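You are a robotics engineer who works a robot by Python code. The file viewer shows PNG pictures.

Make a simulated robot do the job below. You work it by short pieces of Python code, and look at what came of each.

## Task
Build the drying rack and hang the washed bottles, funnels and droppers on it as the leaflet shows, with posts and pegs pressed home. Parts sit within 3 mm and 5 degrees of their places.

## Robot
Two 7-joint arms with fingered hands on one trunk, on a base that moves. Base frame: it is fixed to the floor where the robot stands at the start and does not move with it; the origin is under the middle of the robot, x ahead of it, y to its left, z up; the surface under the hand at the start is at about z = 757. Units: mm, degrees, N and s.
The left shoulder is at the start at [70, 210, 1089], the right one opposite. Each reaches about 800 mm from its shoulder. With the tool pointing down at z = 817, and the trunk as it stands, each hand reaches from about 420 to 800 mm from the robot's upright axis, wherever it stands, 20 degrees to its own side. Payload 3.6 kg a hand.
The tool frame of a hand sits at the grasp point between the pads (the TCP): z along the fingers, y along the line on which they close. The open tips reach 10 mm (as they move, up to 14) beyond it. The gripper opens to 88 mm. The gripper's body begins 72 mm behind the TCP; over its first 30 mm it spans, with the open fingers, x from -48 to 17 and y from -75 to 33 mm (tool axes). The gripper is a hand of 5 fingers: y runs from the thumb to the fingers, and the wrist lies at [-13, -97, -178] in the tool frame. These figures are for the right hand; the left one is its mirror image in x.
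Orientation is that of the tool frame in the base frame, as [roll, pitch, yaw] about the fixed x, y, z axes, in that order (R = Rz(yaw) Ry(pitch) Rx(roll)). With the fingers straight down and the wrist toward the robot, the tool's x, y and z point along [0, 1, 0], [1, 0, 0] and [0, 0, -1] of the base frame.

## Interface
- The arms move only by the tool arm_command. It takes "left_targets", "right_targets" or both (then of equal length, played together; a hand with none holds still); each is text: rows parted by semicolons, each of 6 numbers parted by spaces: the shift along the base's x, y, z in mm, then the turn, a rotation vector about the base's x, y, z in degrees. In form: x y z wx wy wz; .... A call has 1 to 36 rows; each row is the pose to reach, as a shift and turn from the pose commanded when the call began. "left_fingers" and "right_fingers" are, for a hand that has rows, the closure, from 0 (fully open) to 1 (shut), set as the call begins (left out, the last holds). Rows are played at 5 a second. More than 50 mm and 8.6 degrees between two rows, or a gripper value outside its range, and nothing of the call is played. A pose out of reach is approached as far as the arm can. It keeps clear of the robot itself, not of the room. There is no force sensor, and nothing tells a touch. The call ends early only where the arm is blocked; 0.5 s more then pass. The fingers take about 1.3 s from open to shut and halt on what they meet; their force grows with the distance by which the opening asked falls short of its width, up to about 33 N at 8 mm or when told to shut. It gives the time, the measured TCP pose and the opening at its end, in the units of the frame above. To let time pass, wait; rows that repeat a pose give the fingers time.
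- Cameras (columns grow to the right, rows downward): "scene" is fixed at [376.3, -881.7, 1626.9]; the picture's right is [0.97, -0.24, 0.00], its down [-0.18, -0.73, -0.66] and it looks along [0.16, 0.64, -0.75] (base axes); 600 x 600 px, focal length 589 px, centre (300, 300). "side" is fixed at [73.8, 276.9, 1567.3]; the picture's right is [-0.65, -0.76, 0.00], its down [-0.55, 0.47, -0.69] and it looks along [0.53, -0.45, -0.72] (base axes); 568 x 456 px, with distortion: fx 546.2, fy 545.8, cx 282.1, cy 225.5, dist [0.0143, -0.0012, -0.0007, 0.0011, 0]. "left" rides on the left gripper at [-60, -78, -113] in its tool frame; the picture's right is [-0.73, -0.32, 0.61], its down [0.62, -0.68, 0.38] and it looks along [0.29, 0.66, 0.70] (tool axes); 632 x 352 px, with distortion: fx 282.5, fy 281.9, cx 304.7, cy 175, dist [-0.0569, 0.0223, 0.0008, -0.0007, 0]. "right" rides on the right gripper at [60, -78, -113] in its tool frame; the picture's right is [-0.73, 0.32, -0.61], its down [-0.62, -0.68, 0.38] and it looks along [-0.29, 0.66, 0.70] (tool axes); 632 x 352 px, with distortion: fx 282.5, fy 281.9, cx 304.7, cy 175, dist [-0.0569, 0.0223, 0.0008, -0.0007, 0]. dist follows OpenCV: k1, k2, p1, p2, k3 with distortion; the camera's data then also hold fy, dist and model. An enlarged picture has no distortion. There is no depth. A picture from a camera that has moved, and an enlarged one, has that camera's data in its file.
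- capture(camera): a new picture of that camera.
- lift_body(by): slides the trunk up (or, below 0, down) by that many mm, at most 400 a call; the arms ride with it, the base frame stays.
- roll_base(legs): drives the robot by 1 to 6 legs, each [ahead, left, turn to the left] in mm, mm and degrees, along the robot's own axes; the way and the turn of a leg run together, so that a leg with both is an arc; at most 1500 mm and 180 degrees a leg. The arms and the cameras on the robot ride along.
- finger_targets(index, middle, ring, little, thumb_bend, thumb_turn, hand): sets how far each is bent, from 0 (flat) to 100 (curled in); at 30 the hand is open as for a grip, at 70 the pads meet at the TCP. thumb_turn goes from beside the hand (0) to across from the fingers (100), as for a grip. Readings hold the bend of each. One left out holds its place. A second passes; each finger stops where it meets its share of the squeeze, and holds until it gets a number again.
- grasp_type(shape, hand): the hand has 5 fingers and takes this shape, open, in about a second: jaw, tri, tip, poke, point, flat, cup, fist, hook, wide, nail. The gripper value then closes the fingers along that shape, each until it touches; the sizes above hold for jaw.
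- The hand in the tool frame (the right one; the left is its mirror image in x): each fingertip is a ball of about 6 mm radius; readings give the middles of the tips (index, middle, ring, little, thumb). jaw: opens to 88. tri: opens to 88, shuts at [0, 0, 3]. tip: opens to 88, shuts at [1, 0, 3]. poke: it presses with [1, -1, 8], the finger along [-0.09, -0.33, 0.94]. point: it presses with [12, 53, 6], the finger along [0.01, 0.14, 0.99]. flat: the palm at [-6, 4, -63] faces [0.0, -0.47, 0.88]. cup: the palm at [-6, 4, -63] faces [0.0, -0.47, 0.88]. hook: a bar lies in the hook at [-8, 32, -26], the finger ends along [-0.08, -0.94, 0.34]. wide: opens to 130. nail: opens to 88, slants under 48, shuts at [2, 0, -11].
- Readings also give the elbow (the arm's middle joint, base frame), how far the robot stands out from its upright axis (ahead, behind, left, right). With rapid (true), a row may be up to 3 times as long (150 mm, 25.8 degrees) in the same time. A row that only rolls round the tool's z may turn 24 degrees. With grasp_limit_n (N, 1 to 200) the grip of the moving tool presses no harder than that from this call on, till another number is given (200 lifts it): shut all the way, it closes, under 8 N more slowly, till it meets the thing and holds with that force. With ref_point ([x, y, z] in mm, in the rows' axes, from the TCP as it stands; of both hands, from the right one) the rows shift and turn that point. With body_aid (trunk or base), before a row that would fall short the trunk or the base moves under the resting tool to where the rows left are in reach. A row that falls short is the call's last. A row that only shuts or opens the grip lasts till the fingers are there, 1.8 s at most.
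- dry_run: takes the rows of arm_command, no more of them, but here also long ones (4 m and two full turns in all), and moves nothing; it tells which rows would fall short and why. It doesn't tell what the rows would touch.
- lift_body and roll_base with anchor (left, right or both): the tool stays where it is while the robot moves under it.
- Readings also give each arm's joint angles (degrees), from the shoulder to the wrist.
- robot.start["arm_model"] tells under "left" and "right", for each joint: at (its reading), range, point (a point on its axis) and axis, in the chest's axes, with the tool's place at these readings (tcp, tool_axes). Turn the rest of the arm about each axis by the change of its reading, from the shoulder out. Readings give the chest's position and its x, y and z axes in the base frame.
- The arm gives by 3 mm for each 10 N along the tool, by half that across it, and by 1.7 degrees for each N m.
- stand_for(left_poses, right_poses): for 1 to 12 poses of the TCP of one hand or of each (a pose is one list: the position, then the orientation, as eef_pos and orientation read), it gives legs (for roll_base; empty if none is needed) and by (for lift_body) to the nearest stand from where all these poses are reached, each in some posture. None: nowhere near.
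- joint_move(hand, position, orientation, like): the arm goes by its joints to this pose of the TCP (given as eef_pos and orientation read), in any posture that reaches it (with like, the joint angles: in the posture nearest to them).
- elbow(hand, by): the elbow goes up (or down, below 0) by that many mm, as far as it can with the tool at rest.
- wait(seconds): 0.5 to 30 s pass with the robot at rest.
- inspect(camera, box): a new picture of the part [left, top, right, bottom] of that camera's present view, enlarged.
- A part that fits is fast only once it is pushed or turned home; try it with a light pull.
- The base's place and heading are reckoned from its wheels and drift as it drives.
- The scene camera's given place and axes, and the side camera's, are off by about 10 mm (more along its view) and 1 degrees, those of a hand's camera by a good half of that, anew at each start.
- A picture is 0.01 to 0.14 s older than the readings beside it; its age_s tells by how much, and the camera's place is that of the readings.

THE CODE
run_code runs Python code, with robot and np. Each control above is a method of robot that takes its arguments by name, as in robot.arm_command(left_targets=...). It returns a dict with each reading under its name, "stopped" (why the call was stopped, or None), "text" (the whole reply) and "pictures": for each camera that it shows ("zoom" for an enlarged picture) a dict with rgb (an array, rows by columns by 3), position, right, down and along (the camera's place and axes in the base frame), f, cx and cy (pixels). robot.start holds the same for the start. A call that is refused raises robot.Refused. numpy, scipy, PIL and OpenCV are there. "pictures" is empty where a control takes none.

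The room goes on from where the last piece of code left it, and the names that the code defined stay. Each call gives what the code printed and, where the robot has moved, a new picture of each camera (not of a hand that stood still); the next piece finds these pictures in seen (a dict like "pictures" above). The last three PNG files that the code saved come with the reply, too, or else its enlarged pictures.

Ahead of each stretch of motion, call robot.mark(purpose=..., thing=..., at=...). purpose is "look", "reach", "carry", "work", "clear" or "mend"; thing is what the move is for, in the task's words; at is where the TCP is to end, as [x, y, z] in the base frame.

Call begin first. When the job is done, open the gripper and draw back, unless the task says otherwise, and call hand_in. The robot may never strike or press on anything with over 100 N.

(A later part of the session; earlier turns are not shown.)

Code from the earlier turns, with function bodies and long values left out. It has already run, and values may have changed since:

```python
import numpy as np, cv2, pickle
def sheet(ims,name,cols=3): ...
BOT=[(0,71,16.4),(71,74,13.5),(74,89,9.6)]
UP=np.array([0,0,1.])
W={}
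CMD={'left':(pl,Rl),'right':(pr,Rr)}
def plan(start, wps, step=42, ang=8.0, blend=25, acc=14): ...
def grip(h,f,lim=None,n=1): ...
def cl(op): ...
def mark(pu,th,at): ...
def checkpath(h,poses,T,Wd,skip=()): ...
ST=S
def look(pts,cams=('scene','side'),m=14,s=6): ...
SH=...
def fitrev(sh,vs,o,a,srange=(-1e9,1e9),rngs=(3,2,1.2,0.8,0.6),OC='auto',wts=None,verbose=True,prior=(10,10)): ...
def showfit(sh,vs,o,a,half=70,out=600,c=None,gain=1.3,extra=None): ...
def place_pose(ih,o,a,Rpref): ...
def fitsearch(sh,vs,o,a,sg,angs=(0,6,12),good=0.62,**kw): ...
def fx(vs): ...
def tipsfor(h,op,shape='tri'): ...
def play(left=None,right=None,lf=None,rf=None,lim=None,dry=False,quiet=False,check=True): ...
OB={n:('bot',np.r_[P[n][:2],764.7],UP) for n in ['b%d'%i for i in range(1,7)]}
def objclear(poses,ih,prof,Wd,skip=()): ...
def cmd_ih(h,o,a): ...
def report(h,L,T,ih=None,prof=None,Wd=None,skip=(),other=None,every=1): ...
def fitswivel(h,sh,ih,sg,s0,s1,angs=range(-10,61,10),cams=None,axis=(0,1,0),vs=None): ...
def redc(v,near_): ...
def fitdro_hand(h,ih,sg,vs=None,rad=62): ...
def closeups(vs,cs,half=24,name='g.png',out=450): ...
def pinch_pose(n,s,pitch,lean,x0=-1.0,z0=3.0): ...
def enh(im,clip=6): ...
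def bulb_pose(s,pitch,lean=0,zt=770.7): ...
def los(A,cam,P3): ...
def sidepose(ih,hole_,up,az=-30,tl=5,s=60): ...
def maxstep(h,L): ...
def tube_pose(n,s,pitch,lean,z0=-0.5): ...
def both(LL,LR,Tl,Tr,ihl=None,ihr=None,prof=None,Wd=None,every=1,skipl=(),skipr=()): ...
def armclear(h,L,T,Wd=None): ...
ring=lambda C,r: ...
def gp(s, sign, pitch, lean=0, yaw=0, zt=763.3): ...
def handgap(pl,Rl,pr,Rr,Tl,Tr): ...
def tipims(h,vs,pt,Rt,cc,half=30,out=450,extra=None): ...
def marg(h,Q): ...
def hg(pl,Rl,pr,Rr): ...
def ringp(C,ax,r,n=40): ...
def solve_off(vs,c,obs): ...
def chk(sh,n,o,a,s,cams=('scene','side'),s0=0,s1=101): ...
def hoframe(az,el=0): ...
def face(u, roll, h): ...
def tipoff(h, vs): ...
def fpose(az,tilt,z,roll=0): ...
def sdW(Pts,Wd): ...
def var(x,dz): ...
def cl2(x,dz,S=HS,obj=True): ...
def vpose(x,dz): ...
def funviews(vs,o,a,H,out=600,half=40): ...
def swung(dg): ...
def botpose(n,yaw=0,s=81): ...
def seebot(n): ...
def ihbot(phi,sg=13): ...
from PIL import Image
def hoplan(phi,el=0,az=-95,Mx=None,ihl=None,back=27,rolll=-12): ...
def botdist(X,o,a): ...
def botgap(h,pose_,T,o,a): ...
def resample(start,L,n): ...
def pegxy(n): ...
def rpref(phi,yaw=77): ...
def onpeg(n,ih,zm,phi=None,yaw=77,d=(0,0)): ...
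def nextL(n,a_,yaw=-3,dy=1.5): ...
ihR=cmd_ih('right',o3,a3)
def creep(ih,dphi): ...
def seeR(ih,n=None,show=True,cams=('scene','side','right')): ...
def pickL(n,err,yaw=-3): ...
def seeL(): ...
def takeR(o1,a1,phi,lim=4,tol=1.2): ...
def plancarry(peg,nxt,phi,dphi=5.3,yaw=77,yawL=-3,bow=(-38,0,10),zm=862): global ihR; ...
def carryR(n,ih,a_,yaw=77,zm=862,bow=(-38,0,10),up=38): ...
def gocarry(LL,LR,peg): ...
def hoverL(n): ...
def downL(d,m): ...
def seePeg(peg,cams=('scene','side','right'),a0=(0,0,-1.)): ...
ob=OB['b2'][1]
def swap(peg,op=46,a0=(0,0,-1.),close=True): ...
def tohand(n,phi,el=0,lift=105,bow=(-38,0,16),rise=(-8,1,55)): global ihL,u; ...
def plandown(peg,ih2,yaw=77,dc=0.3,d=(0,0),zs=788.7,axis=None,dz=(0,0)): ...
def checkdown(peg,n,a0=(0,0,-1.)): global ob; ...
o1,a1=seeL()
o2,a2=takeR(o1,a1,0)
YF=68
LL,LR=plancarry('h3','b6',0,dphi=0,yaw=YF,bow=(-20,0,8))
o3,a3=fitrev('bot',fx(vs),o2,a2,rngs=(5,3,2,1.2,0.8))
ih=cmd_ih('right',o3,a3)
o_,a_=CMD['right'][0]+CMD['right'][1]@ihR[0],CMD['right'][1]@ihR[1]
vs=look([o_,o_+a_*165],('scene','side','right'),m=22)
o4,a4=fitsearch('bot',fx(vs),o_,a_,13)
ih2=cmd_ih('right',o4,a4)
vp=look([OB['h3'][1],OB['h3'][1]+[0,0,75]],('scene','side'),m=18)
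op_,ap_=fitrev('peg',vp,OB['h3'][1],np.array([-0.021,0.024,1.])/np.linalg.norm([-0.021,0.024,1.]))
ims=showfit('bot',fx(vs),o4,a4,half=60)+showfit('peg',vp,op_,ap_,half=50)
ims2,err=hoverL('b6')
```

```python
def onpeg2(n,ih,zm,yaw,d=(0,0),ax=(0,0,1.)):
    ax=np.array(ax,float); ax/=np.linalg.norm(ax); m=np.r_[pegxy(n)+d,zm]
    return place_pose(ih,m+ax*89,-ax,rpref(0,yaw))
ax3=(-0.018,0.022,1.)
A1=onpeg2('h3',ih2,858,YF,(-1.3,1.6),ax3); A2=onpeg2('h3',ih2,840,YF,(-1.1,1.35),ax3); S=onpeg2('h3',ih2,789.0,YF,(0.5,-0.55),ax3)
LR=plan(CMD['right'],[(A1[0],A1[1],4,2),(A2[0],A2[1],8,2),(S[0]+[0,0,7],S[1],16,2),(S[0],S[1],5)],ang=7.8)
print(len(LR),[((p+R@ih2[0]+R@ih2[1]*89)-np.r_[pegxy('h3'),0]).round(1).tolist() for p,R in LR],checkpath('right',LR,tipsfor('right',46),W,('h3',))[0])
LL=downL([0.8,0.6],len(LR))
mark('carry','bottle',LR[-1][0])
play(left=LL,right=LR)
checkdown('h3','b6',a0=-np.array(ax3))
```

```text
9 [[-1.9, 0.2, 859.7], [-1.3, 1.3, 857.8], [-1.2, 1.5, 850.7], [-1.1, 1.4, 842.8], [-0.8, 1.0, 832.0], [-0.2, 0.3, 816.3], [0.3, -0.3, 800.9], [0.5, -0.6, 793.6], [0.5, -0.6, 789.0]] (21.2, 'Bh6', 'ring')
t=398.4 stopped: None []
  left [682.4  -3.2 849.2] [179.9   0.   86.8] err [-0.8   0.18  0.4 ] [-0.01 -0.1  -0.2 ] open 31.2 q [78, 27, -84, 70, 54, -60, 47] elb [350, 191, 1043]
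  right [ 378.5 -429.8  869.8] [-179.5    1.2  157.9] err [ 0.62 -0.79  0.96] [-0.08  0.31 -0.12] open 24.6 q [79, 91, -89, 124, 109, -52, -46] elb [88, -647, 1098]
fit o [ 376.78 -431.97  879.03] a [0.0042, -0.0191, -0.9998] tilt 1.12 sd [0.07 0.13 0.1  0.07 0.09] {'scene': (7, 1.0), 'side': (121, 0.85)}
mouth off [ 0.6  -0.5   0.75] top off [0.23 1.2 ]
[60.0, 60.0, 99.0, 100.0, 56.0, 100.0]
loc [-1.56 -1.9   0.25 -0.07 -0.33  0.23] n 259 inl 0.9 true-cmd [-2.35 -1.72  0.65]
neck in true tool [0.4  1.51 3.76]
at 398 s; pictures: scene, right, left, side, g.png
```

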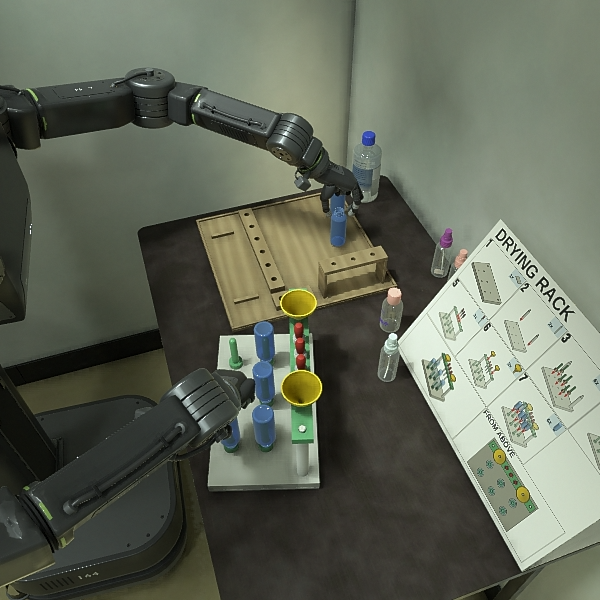

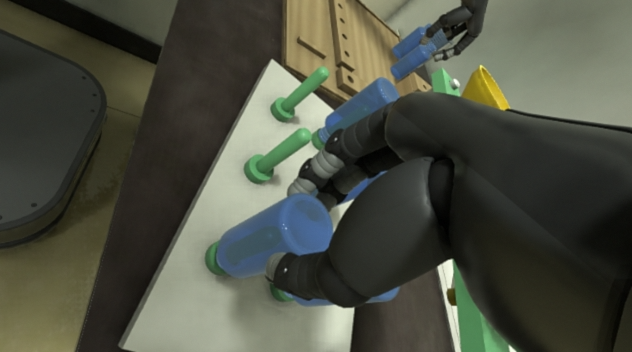

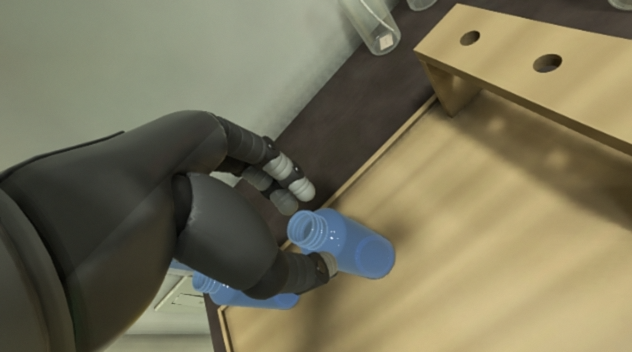

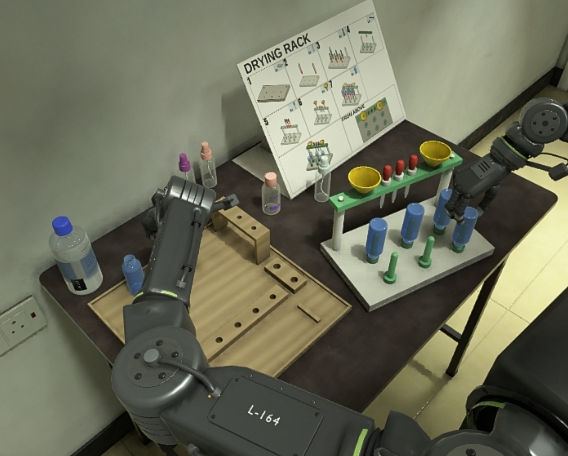

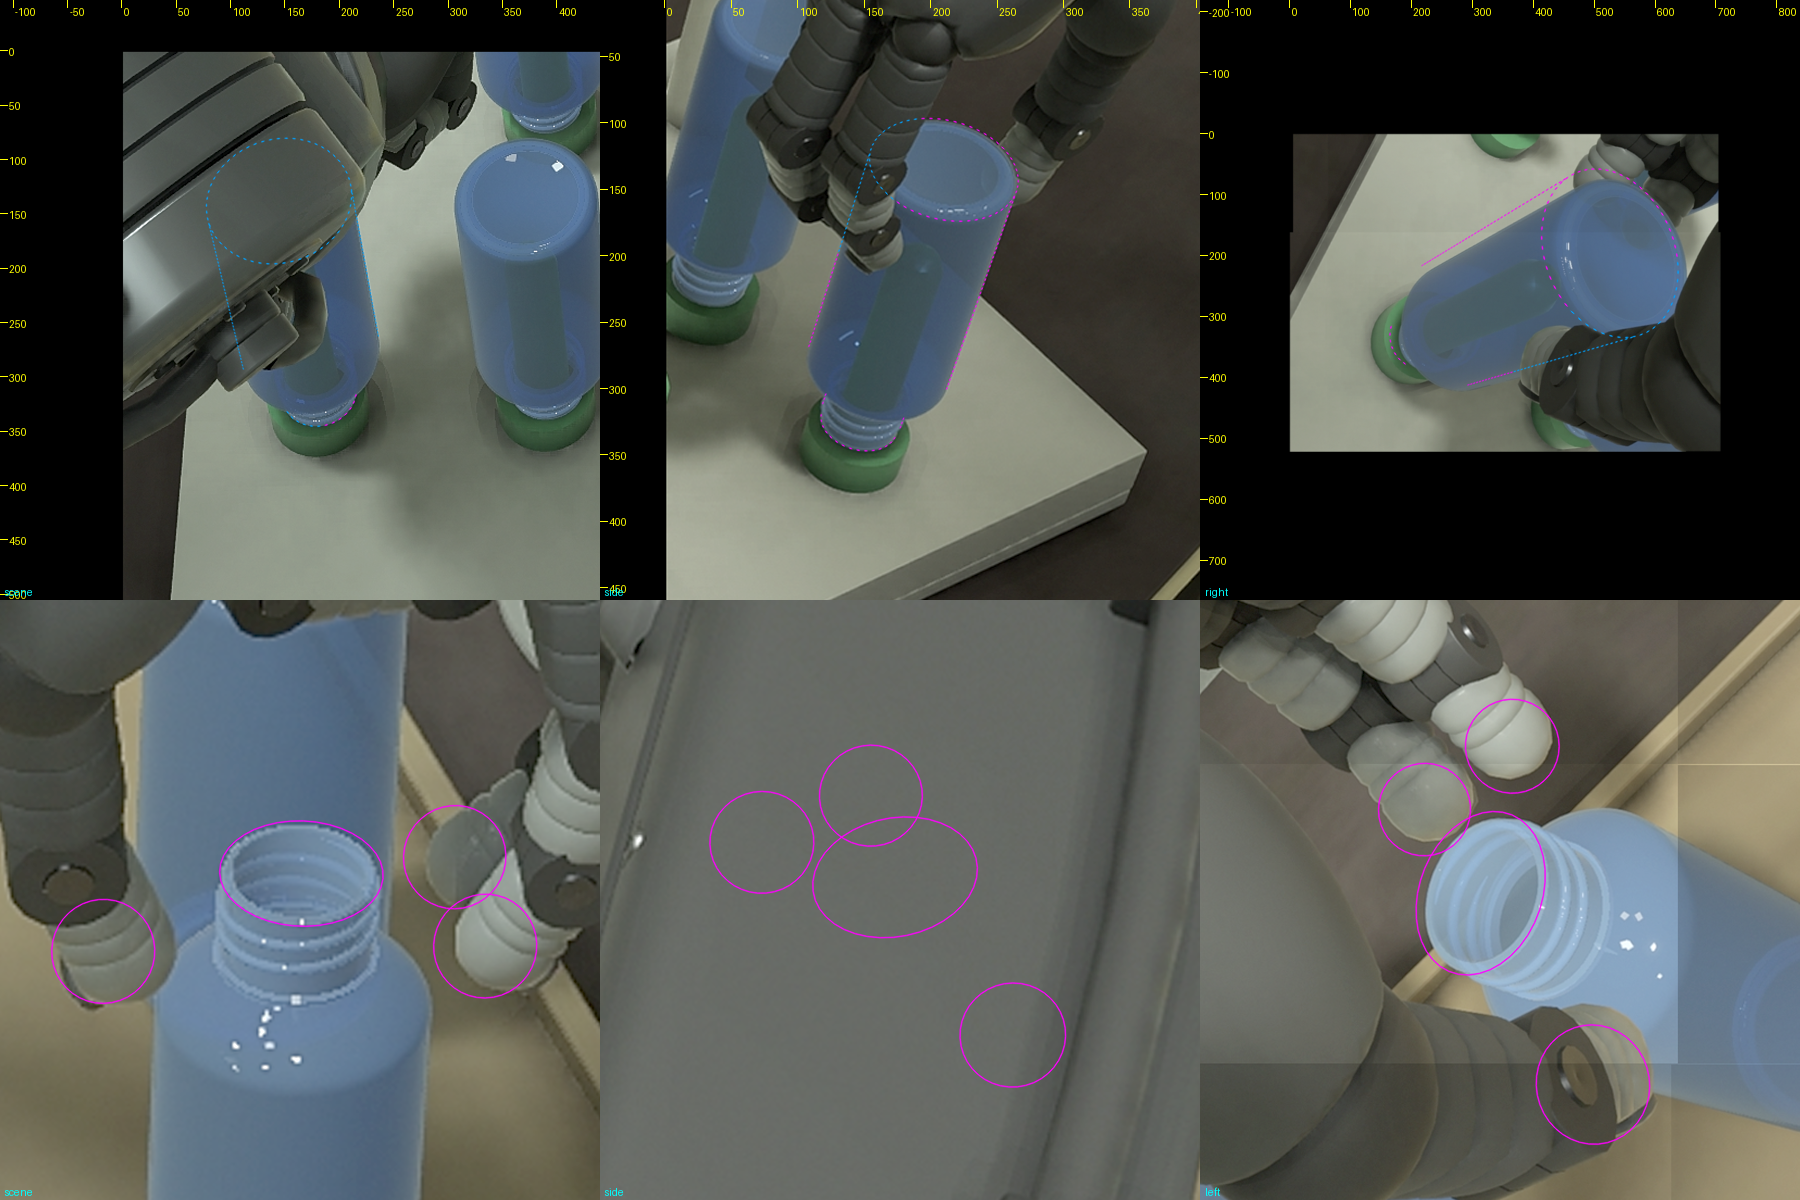

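```python
ims=swap('h3',a0=-np.array(ax3))
v2=look([ob,ob+[0,0,89]],('scene','left'),m=22)
sheet(ims+showfit('bot',v2,ob,UP,half=60),'g.png',3)
LL,LR=tohand('b6',0,el=12,bow=(-20,0,22),rise=(-4,0,55))
print([checkpath('right',[x],tipsfor('right',46),W,())[0][:2] for x in LR[14:]],'arm',armclear('right',LR,tipsfor('right',46)),'armL',armclear('left',LL,tipsfor('left',12)))
```

```text
t=400.2 stopped: None []
  left [682.5  -3.2 849.3] [179.9   0.   86.8] err [-0.7   0.18  0.5 ] [-0.01 -0.1  -0.2 ] open 10.9 q [78, 27, -84, 70, 54, -60, 47] elb [350, 191, 1043]
  right [ 378.5 -429.7  869.9] [-179.5    1.3  157.9] err [ 0.62 -0.69  1.06] [-0.12  0.21 -0.12] open 46.5 q [79, 91, -89, 124, 109, -52, -46] elb [88, -647, 1098]
[66.0, 65.0, 99.0, 100.0, 64.0, 100.0] [[-7.6, 9.8, 3.8], [7.2, 11.3, 2.7], [21.2, -6.1, -51.0], [30.5, -5.9, -57.1], [0.1, -13.3, 3.0]] 46.5
fit o [ 375.76 -431.69  878.44] a [0.0165, -0.0204, -0.9997] tilt 1.50 sd [0.08 0.14 0.12 0.07 0.11] {'scene': (8, 1.0), 'side': (122, 0.79)}
mouth off [ 0.67 -0.34  0.17] top off [-0.8   1.48]
20 (np.float64(32.4), np.float64(7.45)) (np.float64(26.4), np.float64(7.3)) objL (52.2, 'b5') handL (50.5, 'b5', 'little')
handR [(2.4, 'Bh3'), (3.2, 'Bh3'), (13.9, 'Bh3'), (31.4, 'Bh3'), (40.1, 'Bh3'), (46.4, 'Bh3'), (57.6, 'd2R'), (54.8, 'd3R'), (49.8, 'Fr2'), (47.0, 'Fr2'), (43.5, 'Fr2'), (36.8, 'Fr2'), (32.8, 'Fr2'), (33.5, 'Fr2')]
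bottle-right 12.0
elbow y 304.0 wd 328.0
20 rows; ['every row is in reach']
[(34.6, 'Fr2'), (34.2, 'Fr2'), (36.8, 'Fr2'), (39.3, 'Fr2'), (42.0, 'Fr2'), (41.5, 'Fr2')] arm (43.9, 'Bh3', 19) armL (99,)
at 400 s; pictures: scene, right, left, side, g.png
```

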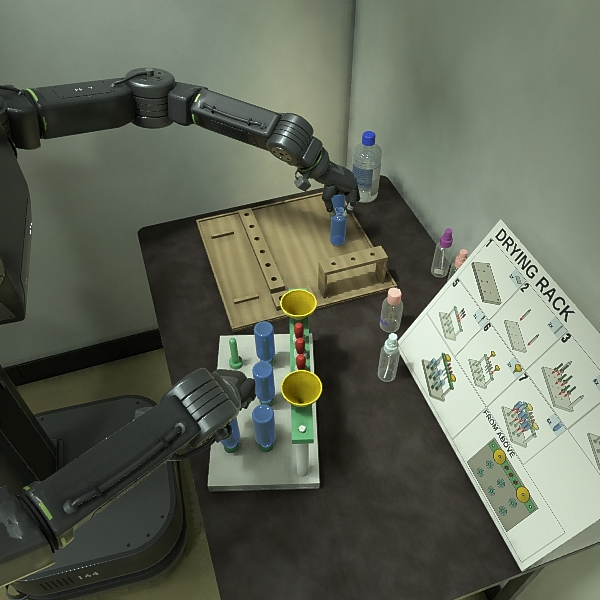

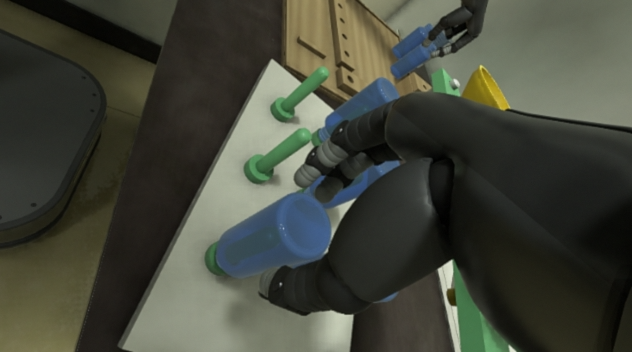

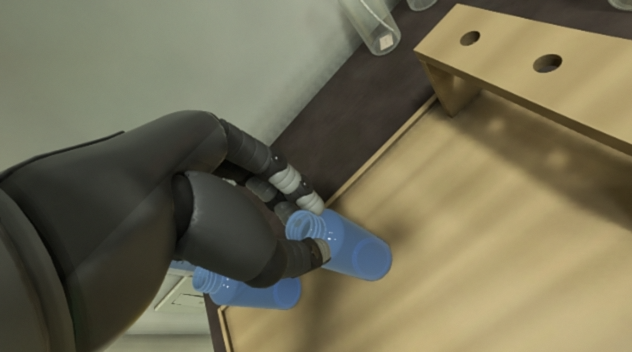

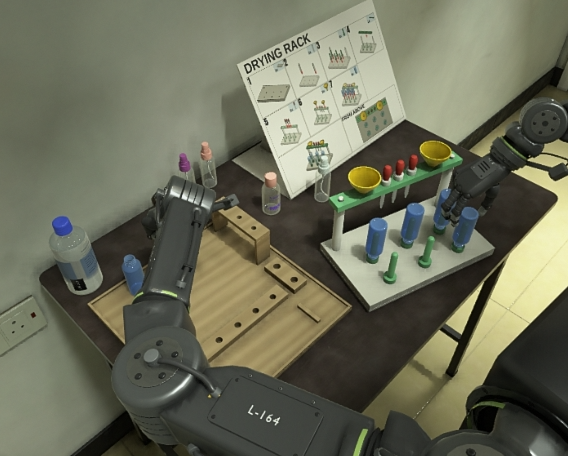

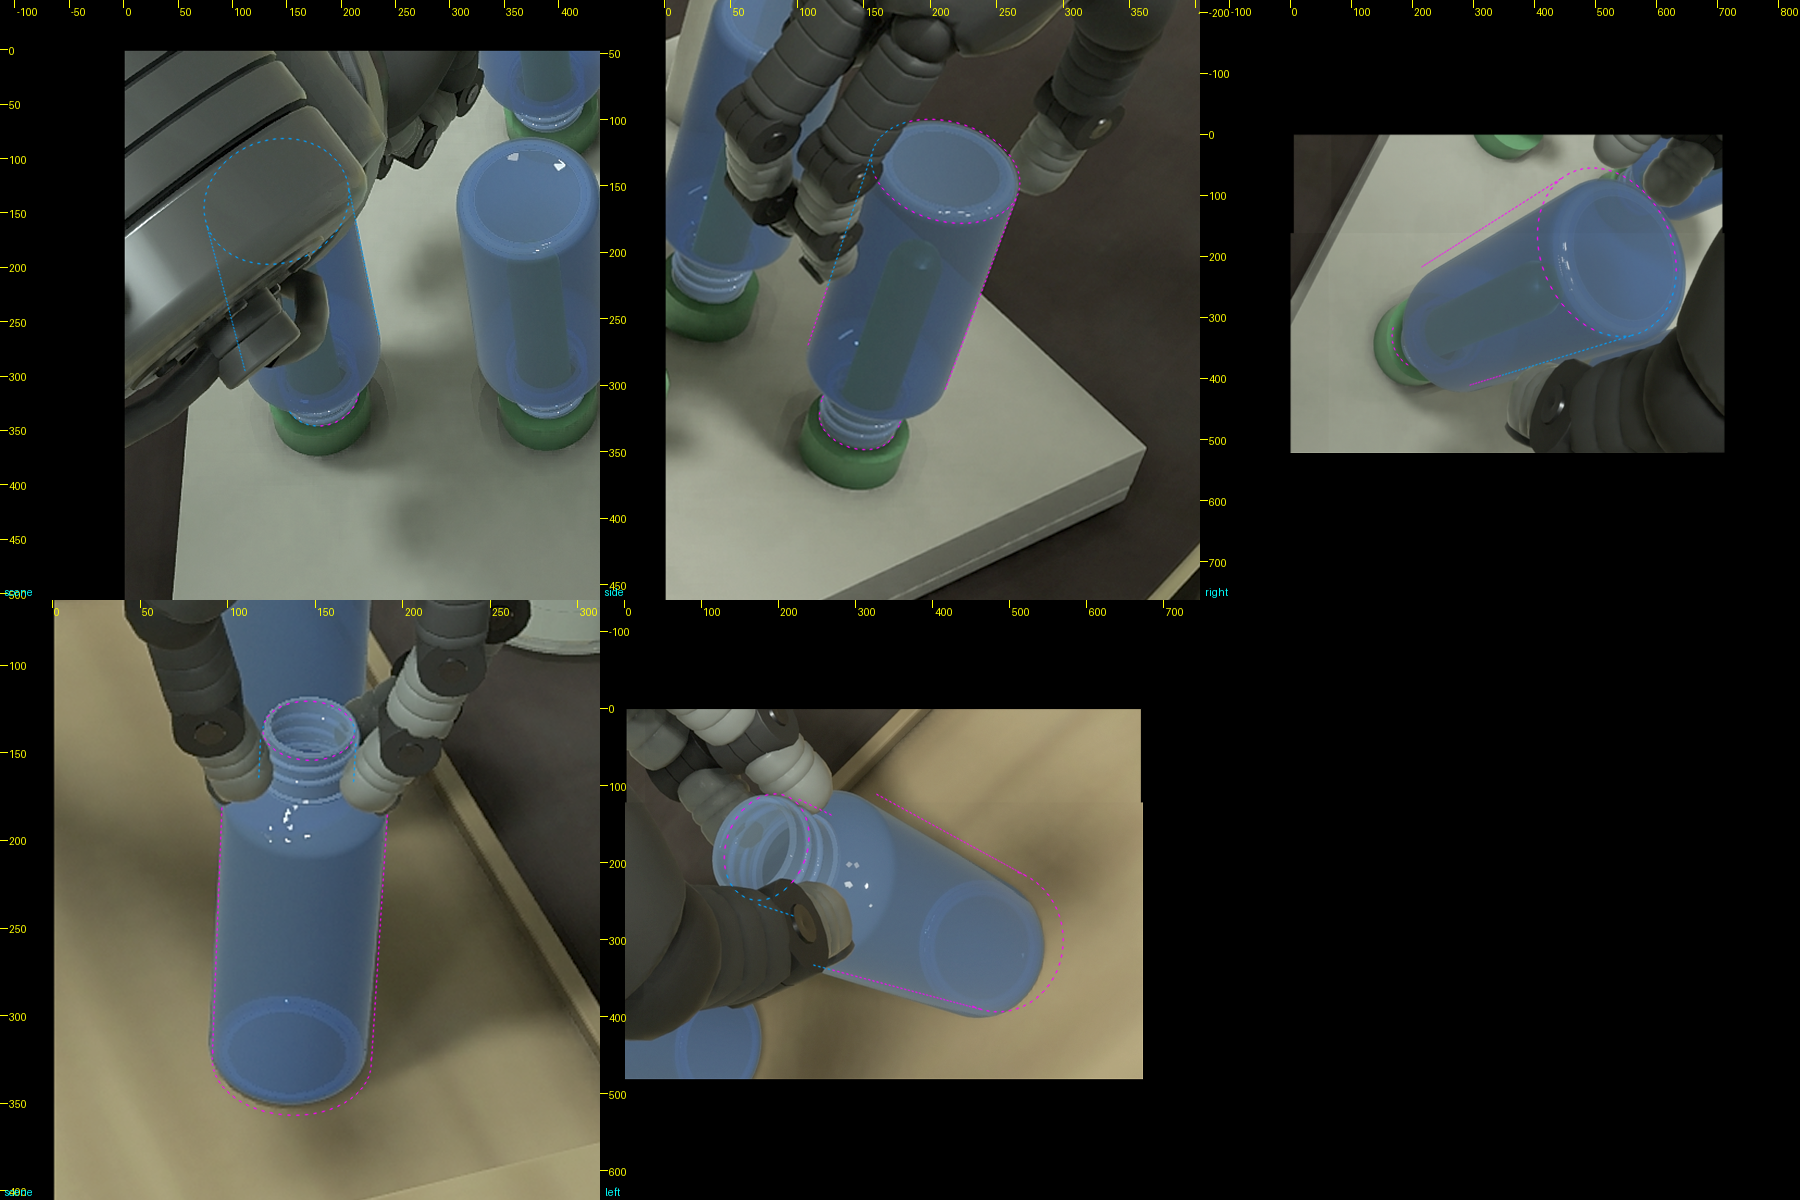

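```python
M=np.array([535.,-80,983]); PHF=8
LL,LR=tohand('b6',PHF,el=12,bow=(-20,0,22),rise=(-4,0,55))
ac=armclear('right',LR,tipsfor('right',46)); print([checkpath('right',[x],tipsfor('right',46),W,())[0][:2] for x in LR[14:]],'arm',ac)
assert ac[0]>50
mark('carry','bottle',LL[-1][0])
play(left=LL,right=LR)
o1,a1=seeL()
```

```text
20 (np.float64(32.4), np.float64(7.45)) (np.float64(26.8), np.float64(7.04)) objL (52.2, 'b5') handL (50.5, 'b5', 'little')
handR [(2.4, 'Bh3'), (3.0, 'Bh3'), (12.1, 'Bh3'), (29.6, 'Bh3'), (39.5, 'Bh3'), (46.7, 'Bh3'), (57.7, 'Bh3'), (57.4, 'd3R'), (51.5, 'Fr2'), (48.7, 'Fr2'), (49.4, 'Fr2'), (44.7, 'Fr2'), (41.7, 'Fr2'), (42.5, 'Fr2')]
bottle-right 12.0
elbow y 305.0 wd 328.0
20 rows; ['every row is in reach']
[(47.9, 'Fr2'), (50.0, 'Fr2'), (55.4, 'Fr2'), (59.5, 'Fr2'), (63.0, 'Fr2'), (64.3, 'Fr2')] arm (79.1, 'Fr2', 19)
t=405.5 stopped: None []
  left [541.4  -9.5 968.8] [ -37.7   70.1 -132.1] err [ 0.13 -1.18 -0.  ] [ 0.32 -0.04  0.24] open 10.6 q [24, 46, -29, 101, 136, -28, 28] elb [183, 288, 901]
  right [ 533.2 -108.2  989.6] [-178.7  -69.9   84. ] err [ 0.05  0.98 -0.04] [-0.06  0.45  0.22] open 46.4 q [62, 42, -68, 117, 33, -35, 119] elb [287, -532, 995]
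fit o [530.74 -94.46 981.01] a [0.1126, 0.9812, -0.157] tilt 80.97 sd [0.04 0.06 0.07 0.06 0.07] {'scene': (136, 0.93), 'side': (141, 0.94)}
 score 0.88
dev [-3.15 -1.79 -4.7 ] ih (array([13.09, -3.39, 86.59]), array([-0.13,  0.04, -0.99])) [66.0, 64.0, 100.0, 100.0, 63.0, 100.0]
at 406 s; pictures: scene, right, left, side, g.png
```

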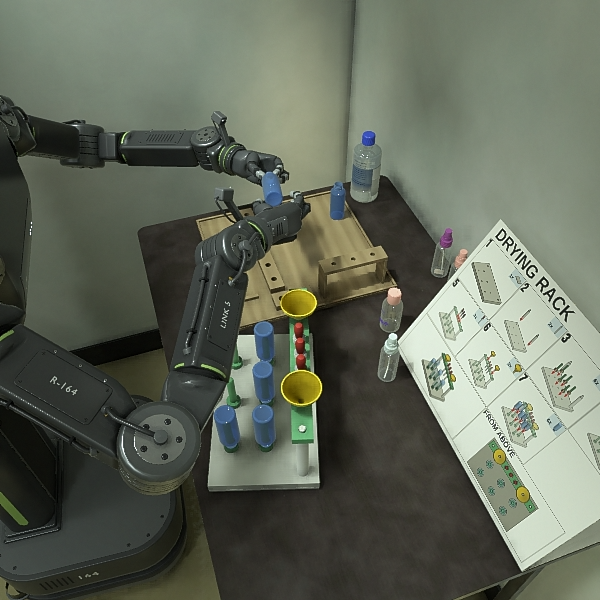

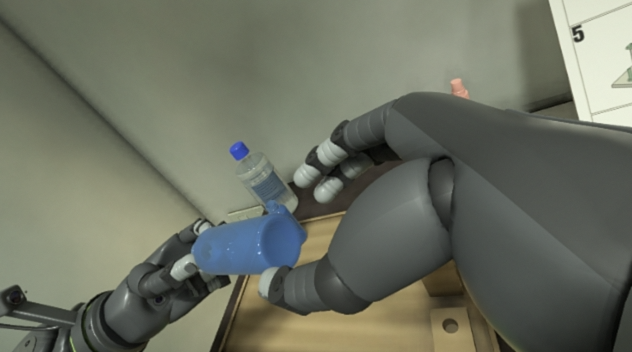

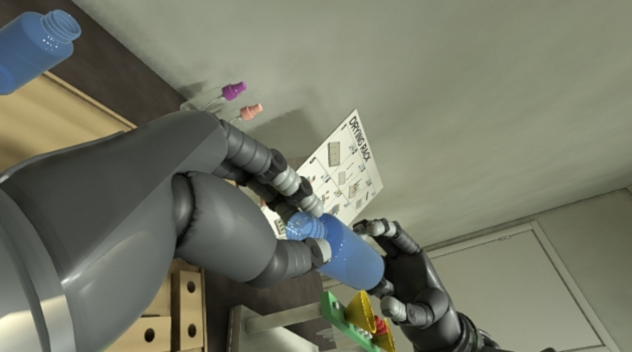

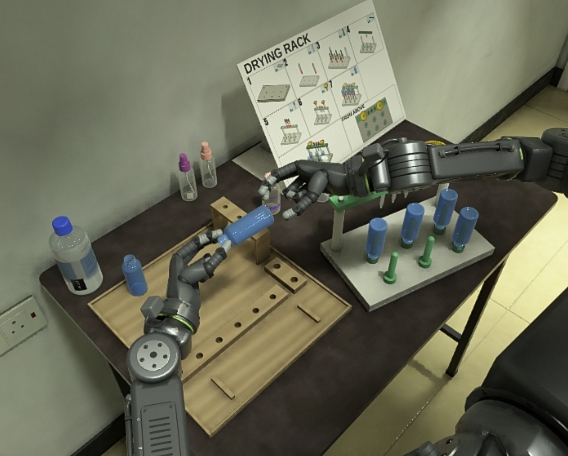

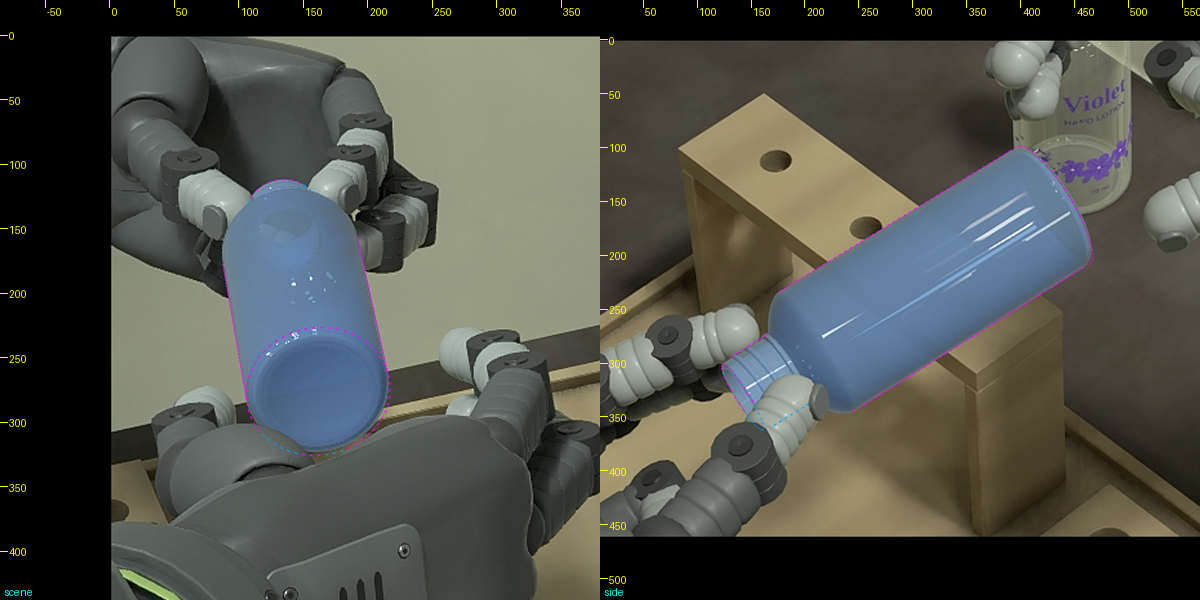

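```python
PHF=10
o2,a2=takeR(o1,a1,PHF)
print(ST['right_elbow'])
LL,LR=plancarry('h2','b5',PHF,dphi=2.0,yaw=YF,bow=(-20,0,8))
print([objclear([x],ihR,BOT,W,())[:2] for x in LR[8:]])
print('arm',armclear('right',LR,tipsfor('right',27)),'armL',armclear('left',LL,tipsfor('left',30)))
Image.new('RGB',(8,8)).save('g.png')
```

```text
3 [5.7, 5.4, 5.4]
t=406.6 stopped: None []
  right [531.6 -83.2 979.3] [-179.4  -71.    83.1] err [-0.98  1.4  -0.64] [0.07 0.34 0.19] open 46.4 q [58, 37, -66, 116, 25, -38, 122] elb [297, -509, 970]
fit o [530.89 -94.27 981.06] a [0.1117, 0.981, -0.1587] tilt 80.87 sd [0.04 0.05 0.07 0.06 0.08] {'scene': (125, 0.94), 'side': (144, 0.88)}
off axis [-0.06 -0.11  0.01] s 12.804676001426207
t=408.0 stopped: None []
  right [531.6 -83.3 979.2] [-179.4  -71.1   83.1] err [-0.98  1.3  -0.74] [0.17 0.32 0.19] open 25.7 q [58, 37, -66, 116, 25, -38, 122] elb [297, -509, 970]
[58.0, 59.0, 97.0, 98.0, 58.0, 100.0] [[8.0, 17.8, 4.2], [-7.7, 17.9, 3.0], [-21.1, -5.7, -48.9], [-30.0, -6.6, -53.9], [-0.9, -22.0, 2.3]]
[297.1, -508.8, 969.8]
19 (np.float64(22.1), np.float64(7.43)) objR (38.4, 'Bh5') handR (60.7, 'Fr2', 'palm') wd 294.0
 seat 27 [(24.5, 'Bh5', 'ring'), (35.1, 'Bh3', 'thumb'), (39.5, 'h5', 'middletip'), (40.8, 'Bh4', 'middle')]
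 seat 44 [(24.5, 'Bh5', 'ring'), (29.2, 'Bh3', 'thumb'), (36.2, 'Bh4', 'middle'), (37.4, 'h1', 'indextip')]
 q [100.  83. -97. 133.  99. -54. -23.   0.] [  92.   82. -104.  132.   89.  -44.  -24.    0.]
(np.float64(15.3), np.float64(7.29)) handL (18.4, 'b5', 'indextip') pick [(34.1, 'water', 'little'), (70.8, 'tray', 'indextip'), (81.9, 'table', 'indextip'), (165.8, 'pegholder', 'thumbtip')] elbow y 309.0 [ 76.  31. -78.  61.  59. -56.  32.   0.]
19 rows; ['every row is in reach']
True
[(76.3, 'Fr2'), (73.9, 'Bh4'), (61.6, 'Bh4'), (52.6, 'Bh4'), (49.7, 'Bh4'), (53.9, 'Bh4'), (44.4, 'Bh5'), (38.4, 'Bh5'), (32.9, 'Bh5'), (19.5, 'h2'), (11.6, 'h2')]
arm (62.2, 'Bh3', 0) armL (99,)
at 408 s; pictures: scene, right, side, g.png
```

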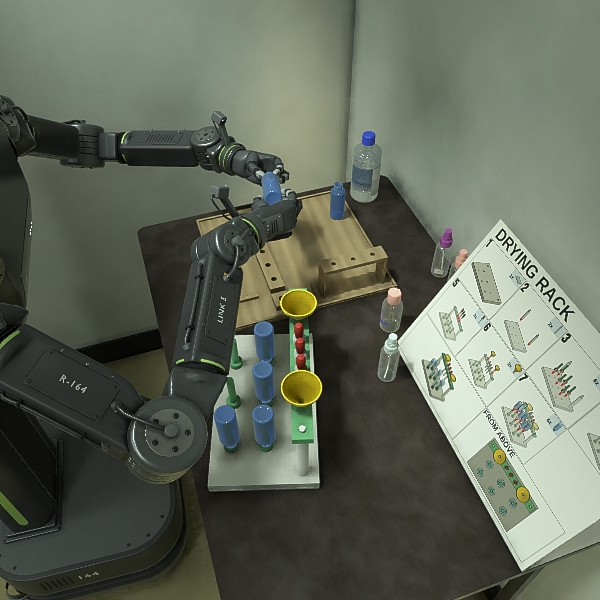

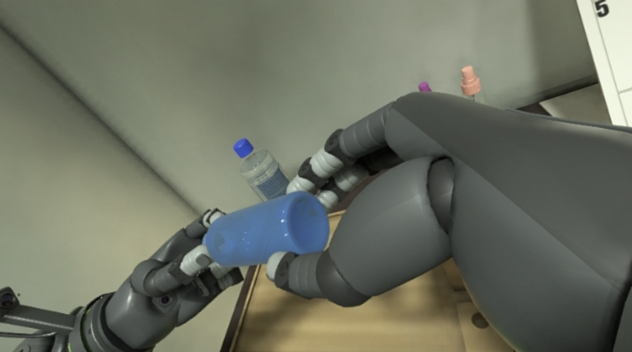

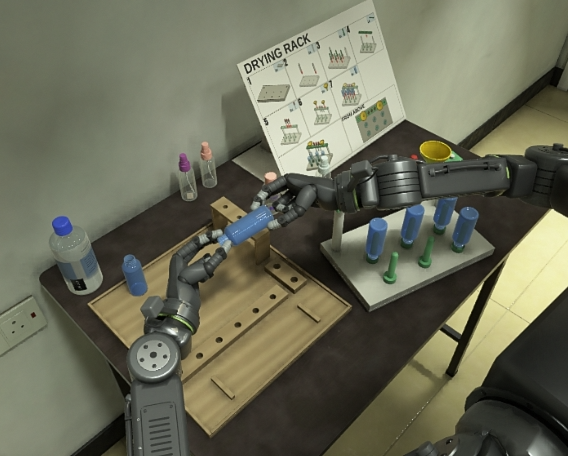

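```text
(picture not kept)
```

```python
cw=checkpath('left',LL,tipsfor('left',32),W,('b5',))[0]; print(cw); assert cw[0]>25
ih2,o4,a4,vs=gocarry(LL,LR,'h2')
ims=showfit('bot',vs,o4,a4,half=70)
LR,ih3=plandown('h2',ih2,yaw=YF,dc=0.1)
ims2,err=hoverL('b5'); sheet(ims+ims2,'g.png',3)
```

```text
(35.1, 'water', 'middle')
t=409.8 stopped: None []
  left [541.4  -9.4 968.8] [ -37.7   70.1 -132.1] err [ 0.13 -1.08 -0.  ] [ 0.32 -0.04  0.24] open 30.9 q [24, 46, -29, 101, 136, -28, 28] elb [184, 289, 905]
fit o [529.98 -94.23 981.42] a [0.114, 0.9743, -0.1943] tilt 78.80 sd [0.06 0.05 0.08 0.07 0.09] {'scene': (96, 0.94), 'side': (128, 0.91)}
(array([-1.82, -1.49, -9.8 ]), array([0.14, 0.  , 0.99])) phi 7.830675418318259 [58.0, 60.0, 99.0, 100.0, 58.0, 100.0]
t=414.9 stopped: None []
  left [705.   77.9 879.9] [180.    0.2  87. ] err [-0.24 -1.1   0.8 ] [-0.2   0.01 -0.  ] open 30.9 q [78, 33, -76, 64, 59, -60, 32] elb [341, 221, 1051]
  right [ 394.  -351.4  941. ] [180.    7.8 157.9] err [-0.17  1.2  -0.06] [ 0.08  0.19 -0.1 ] open 25.4 q [98, 82, -94, 133, 99, -55, -21] elb [136, -642, 1107]
fit o [ 391.49 -355.19  950.02] a [0.0398, 0.0109, -0.9991] tilt 2.36 sd [0.04 0.07 0.07 0.05 0.08] {'scene': (102, 0.94), 'side': (118, 0.9)}
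 score 0.90
(array([ 0.25, -3.4 , -9.08]), array([0.11, 0.02, 0.99])) phi 6.1 mouth [ 395.03 -354.22  861.09] off [0.58 0.97] [59.0, 60.0, 100.0, 100.0, 57.0, 100.0]
10 [[0.5, 0.6, 860.0], [0.2, 0.3, 858.9], [-0.0, 0.0, 856.7], [0.0, 0.0, 849.1], [0.0, 0.0, 841.5], [0.0, 0.0, 829.8], [0.0, 0.0, 814.5], [0.0, 0.0, 799.8], [0.0, 0.0, 793.1], [0.0, 0.0, 788.7]]
hand (22.4, 'Bh5', 'ring') open (22.4, 'Bh5', 'ring') obj (22.5, 'Bh5')
loc [-0.54 -0.94  0.92 -0.25  0.13  0.  ] n 153 inl 0.97 true-cmd [-0.78 -2.04  1.72]
neck in true tool [ 1.56  0.79 35.11]
at 415 s; pictures: scene, right, left, side, g.png
```

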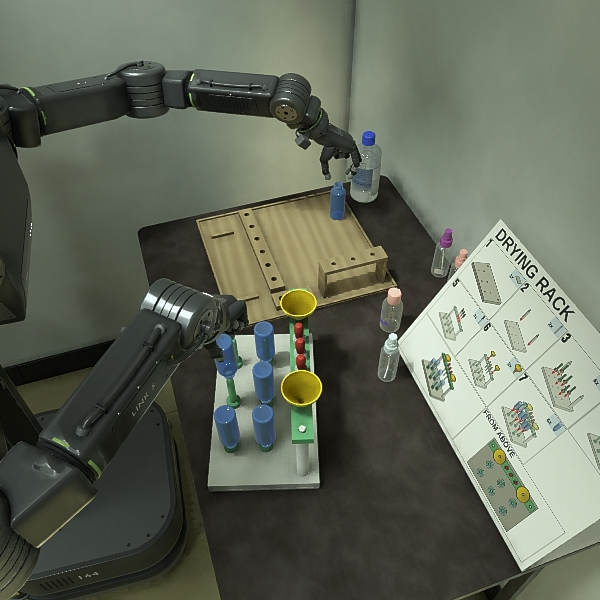

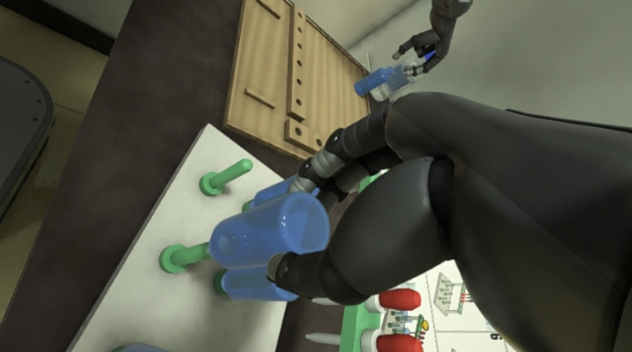

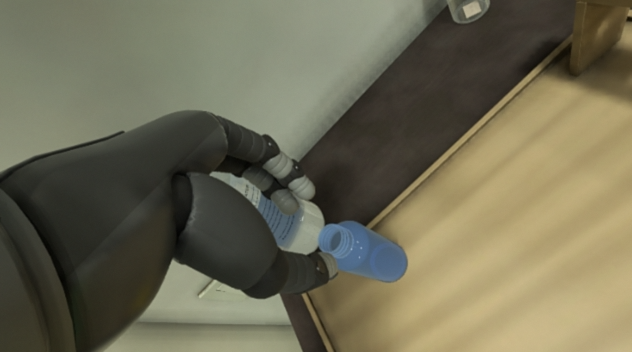

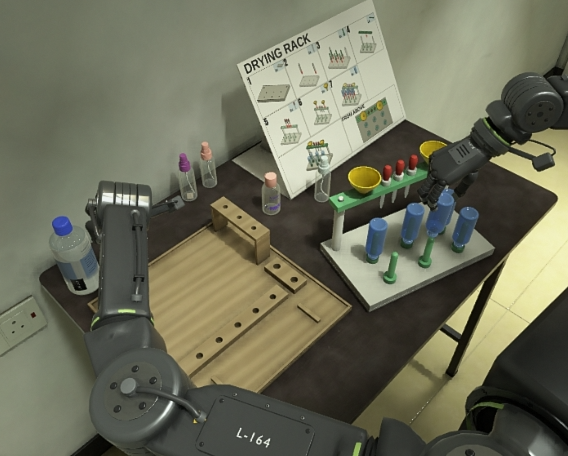

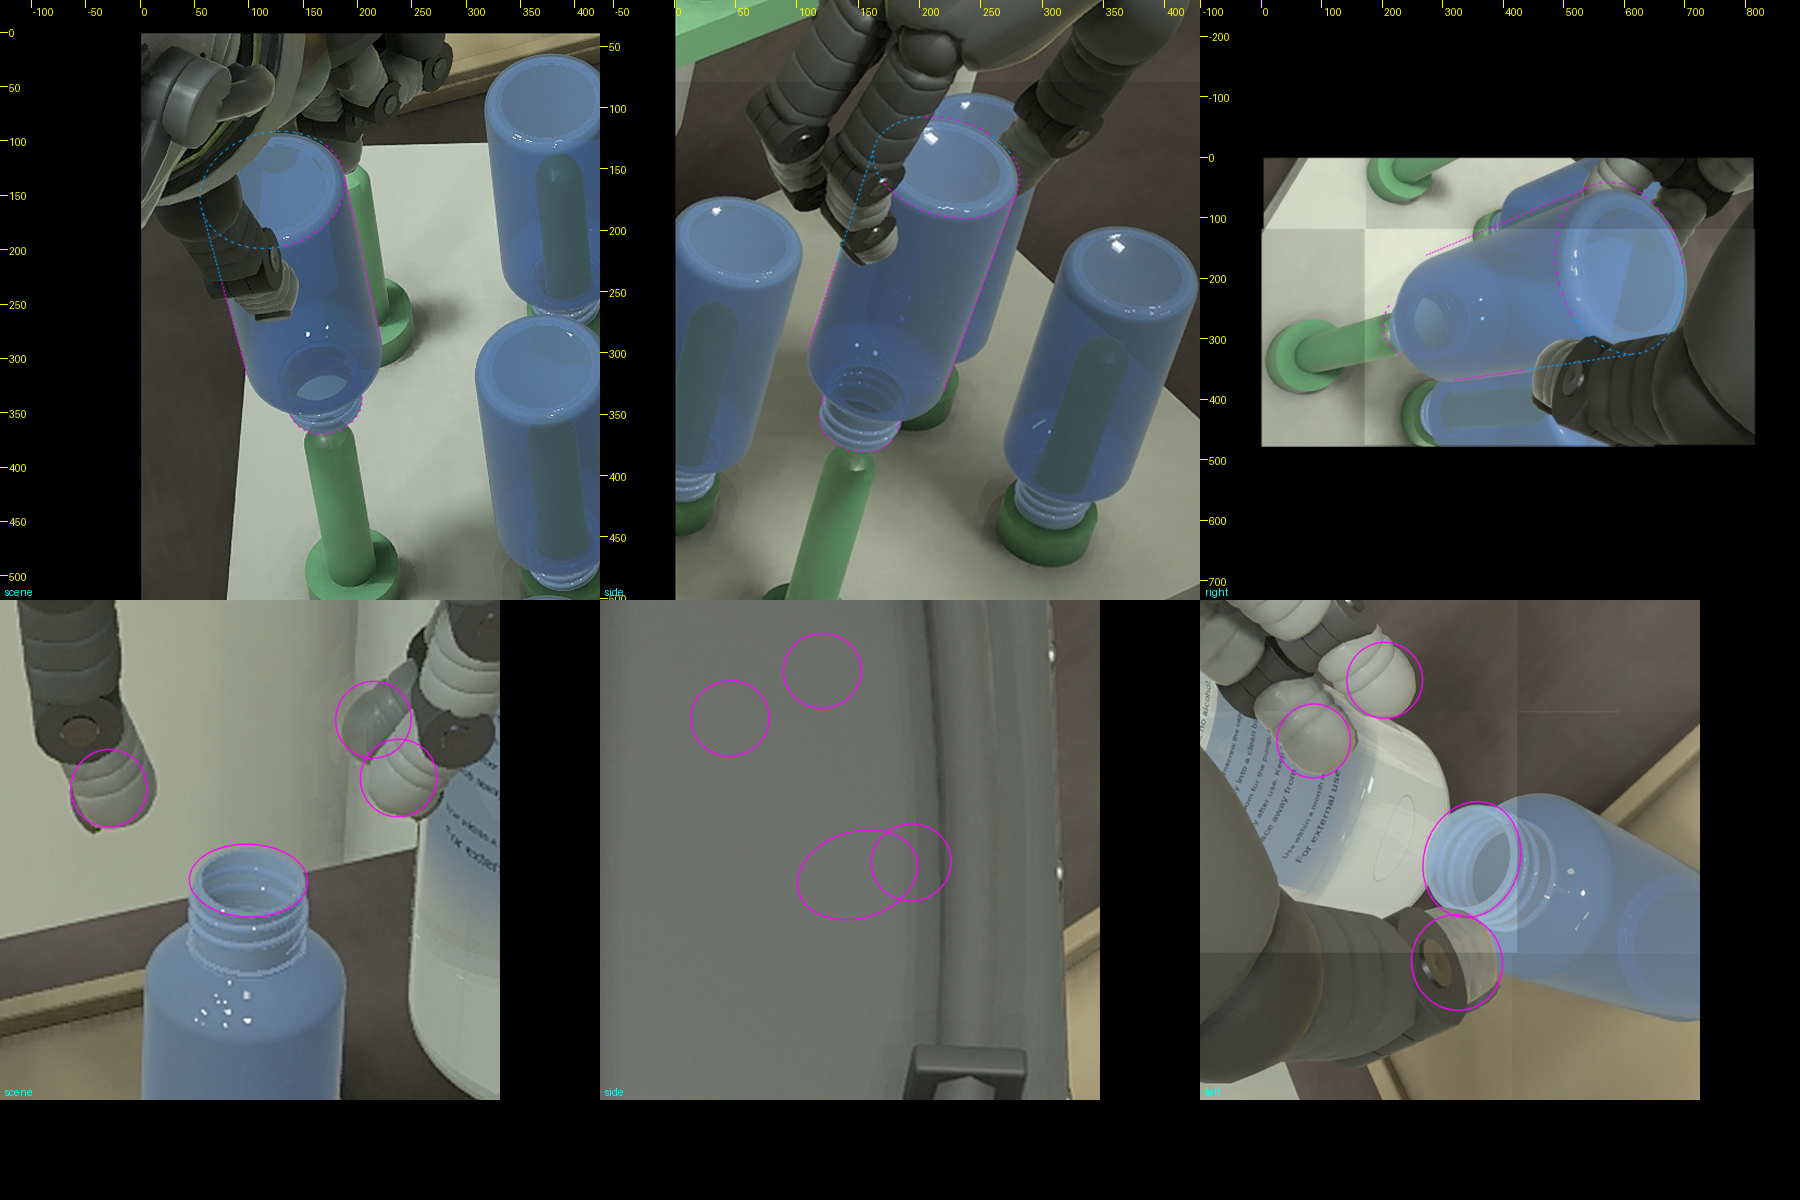

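```python
LL=downL([0.8,0.8],len(LR)); LL=[(p-[0,0,0.4*(i+1)/len(LL)],R) for i,(p,R) in enumerate(LL)]
mark('carry','bottle',LR[-1][0])
play(left=LL,right=LR)
checkdown('h2','b5')
```

```text
t=417.2 stopped: None []
  left [706.1  79.5 848. ] [180.    0.2  87. ] err [ 0.06 -0.3  -0.4 ] [-0.2   0.01 -0.  ] open 30.9 q [75, 32, -76, 62, 58, -57, 32] elb [339, 216, 1035]
  right [ 396.6 -353.   868.2] [-178.5    5.8  157.9] err [-0.17 -0.29 -0.41] [ 0.02  0.22 -0.26] open 25.4 q [88, 80, -99, 131, 90, -47, -22] elb [149, -639, 1092]
fit o [ 393.76 -355.07  878.42] a [-0.0016, -0.0006, -1.0] tilt 0.10 sd [0.04 0.08 0.08 0.05 0.07] {'scene': (80, 0.99), 'side': (122, 0.85)}
mouth off [-0.83  0.08  0.12] top off [-0.69  0.13]
[59.0, 60.0, 100.0, 100.0, 57.0, 100.0]
loc [-1.09 -1.23 -0.96 -0.37  0.03  0.  ] n 143 inl 0.9 true-cmd [-1.03 -1.53 -1.36]
neck in true tool [-0.04  0.23  1.34]
at 417 s; pictures: scene, right, left, side, g.png
```

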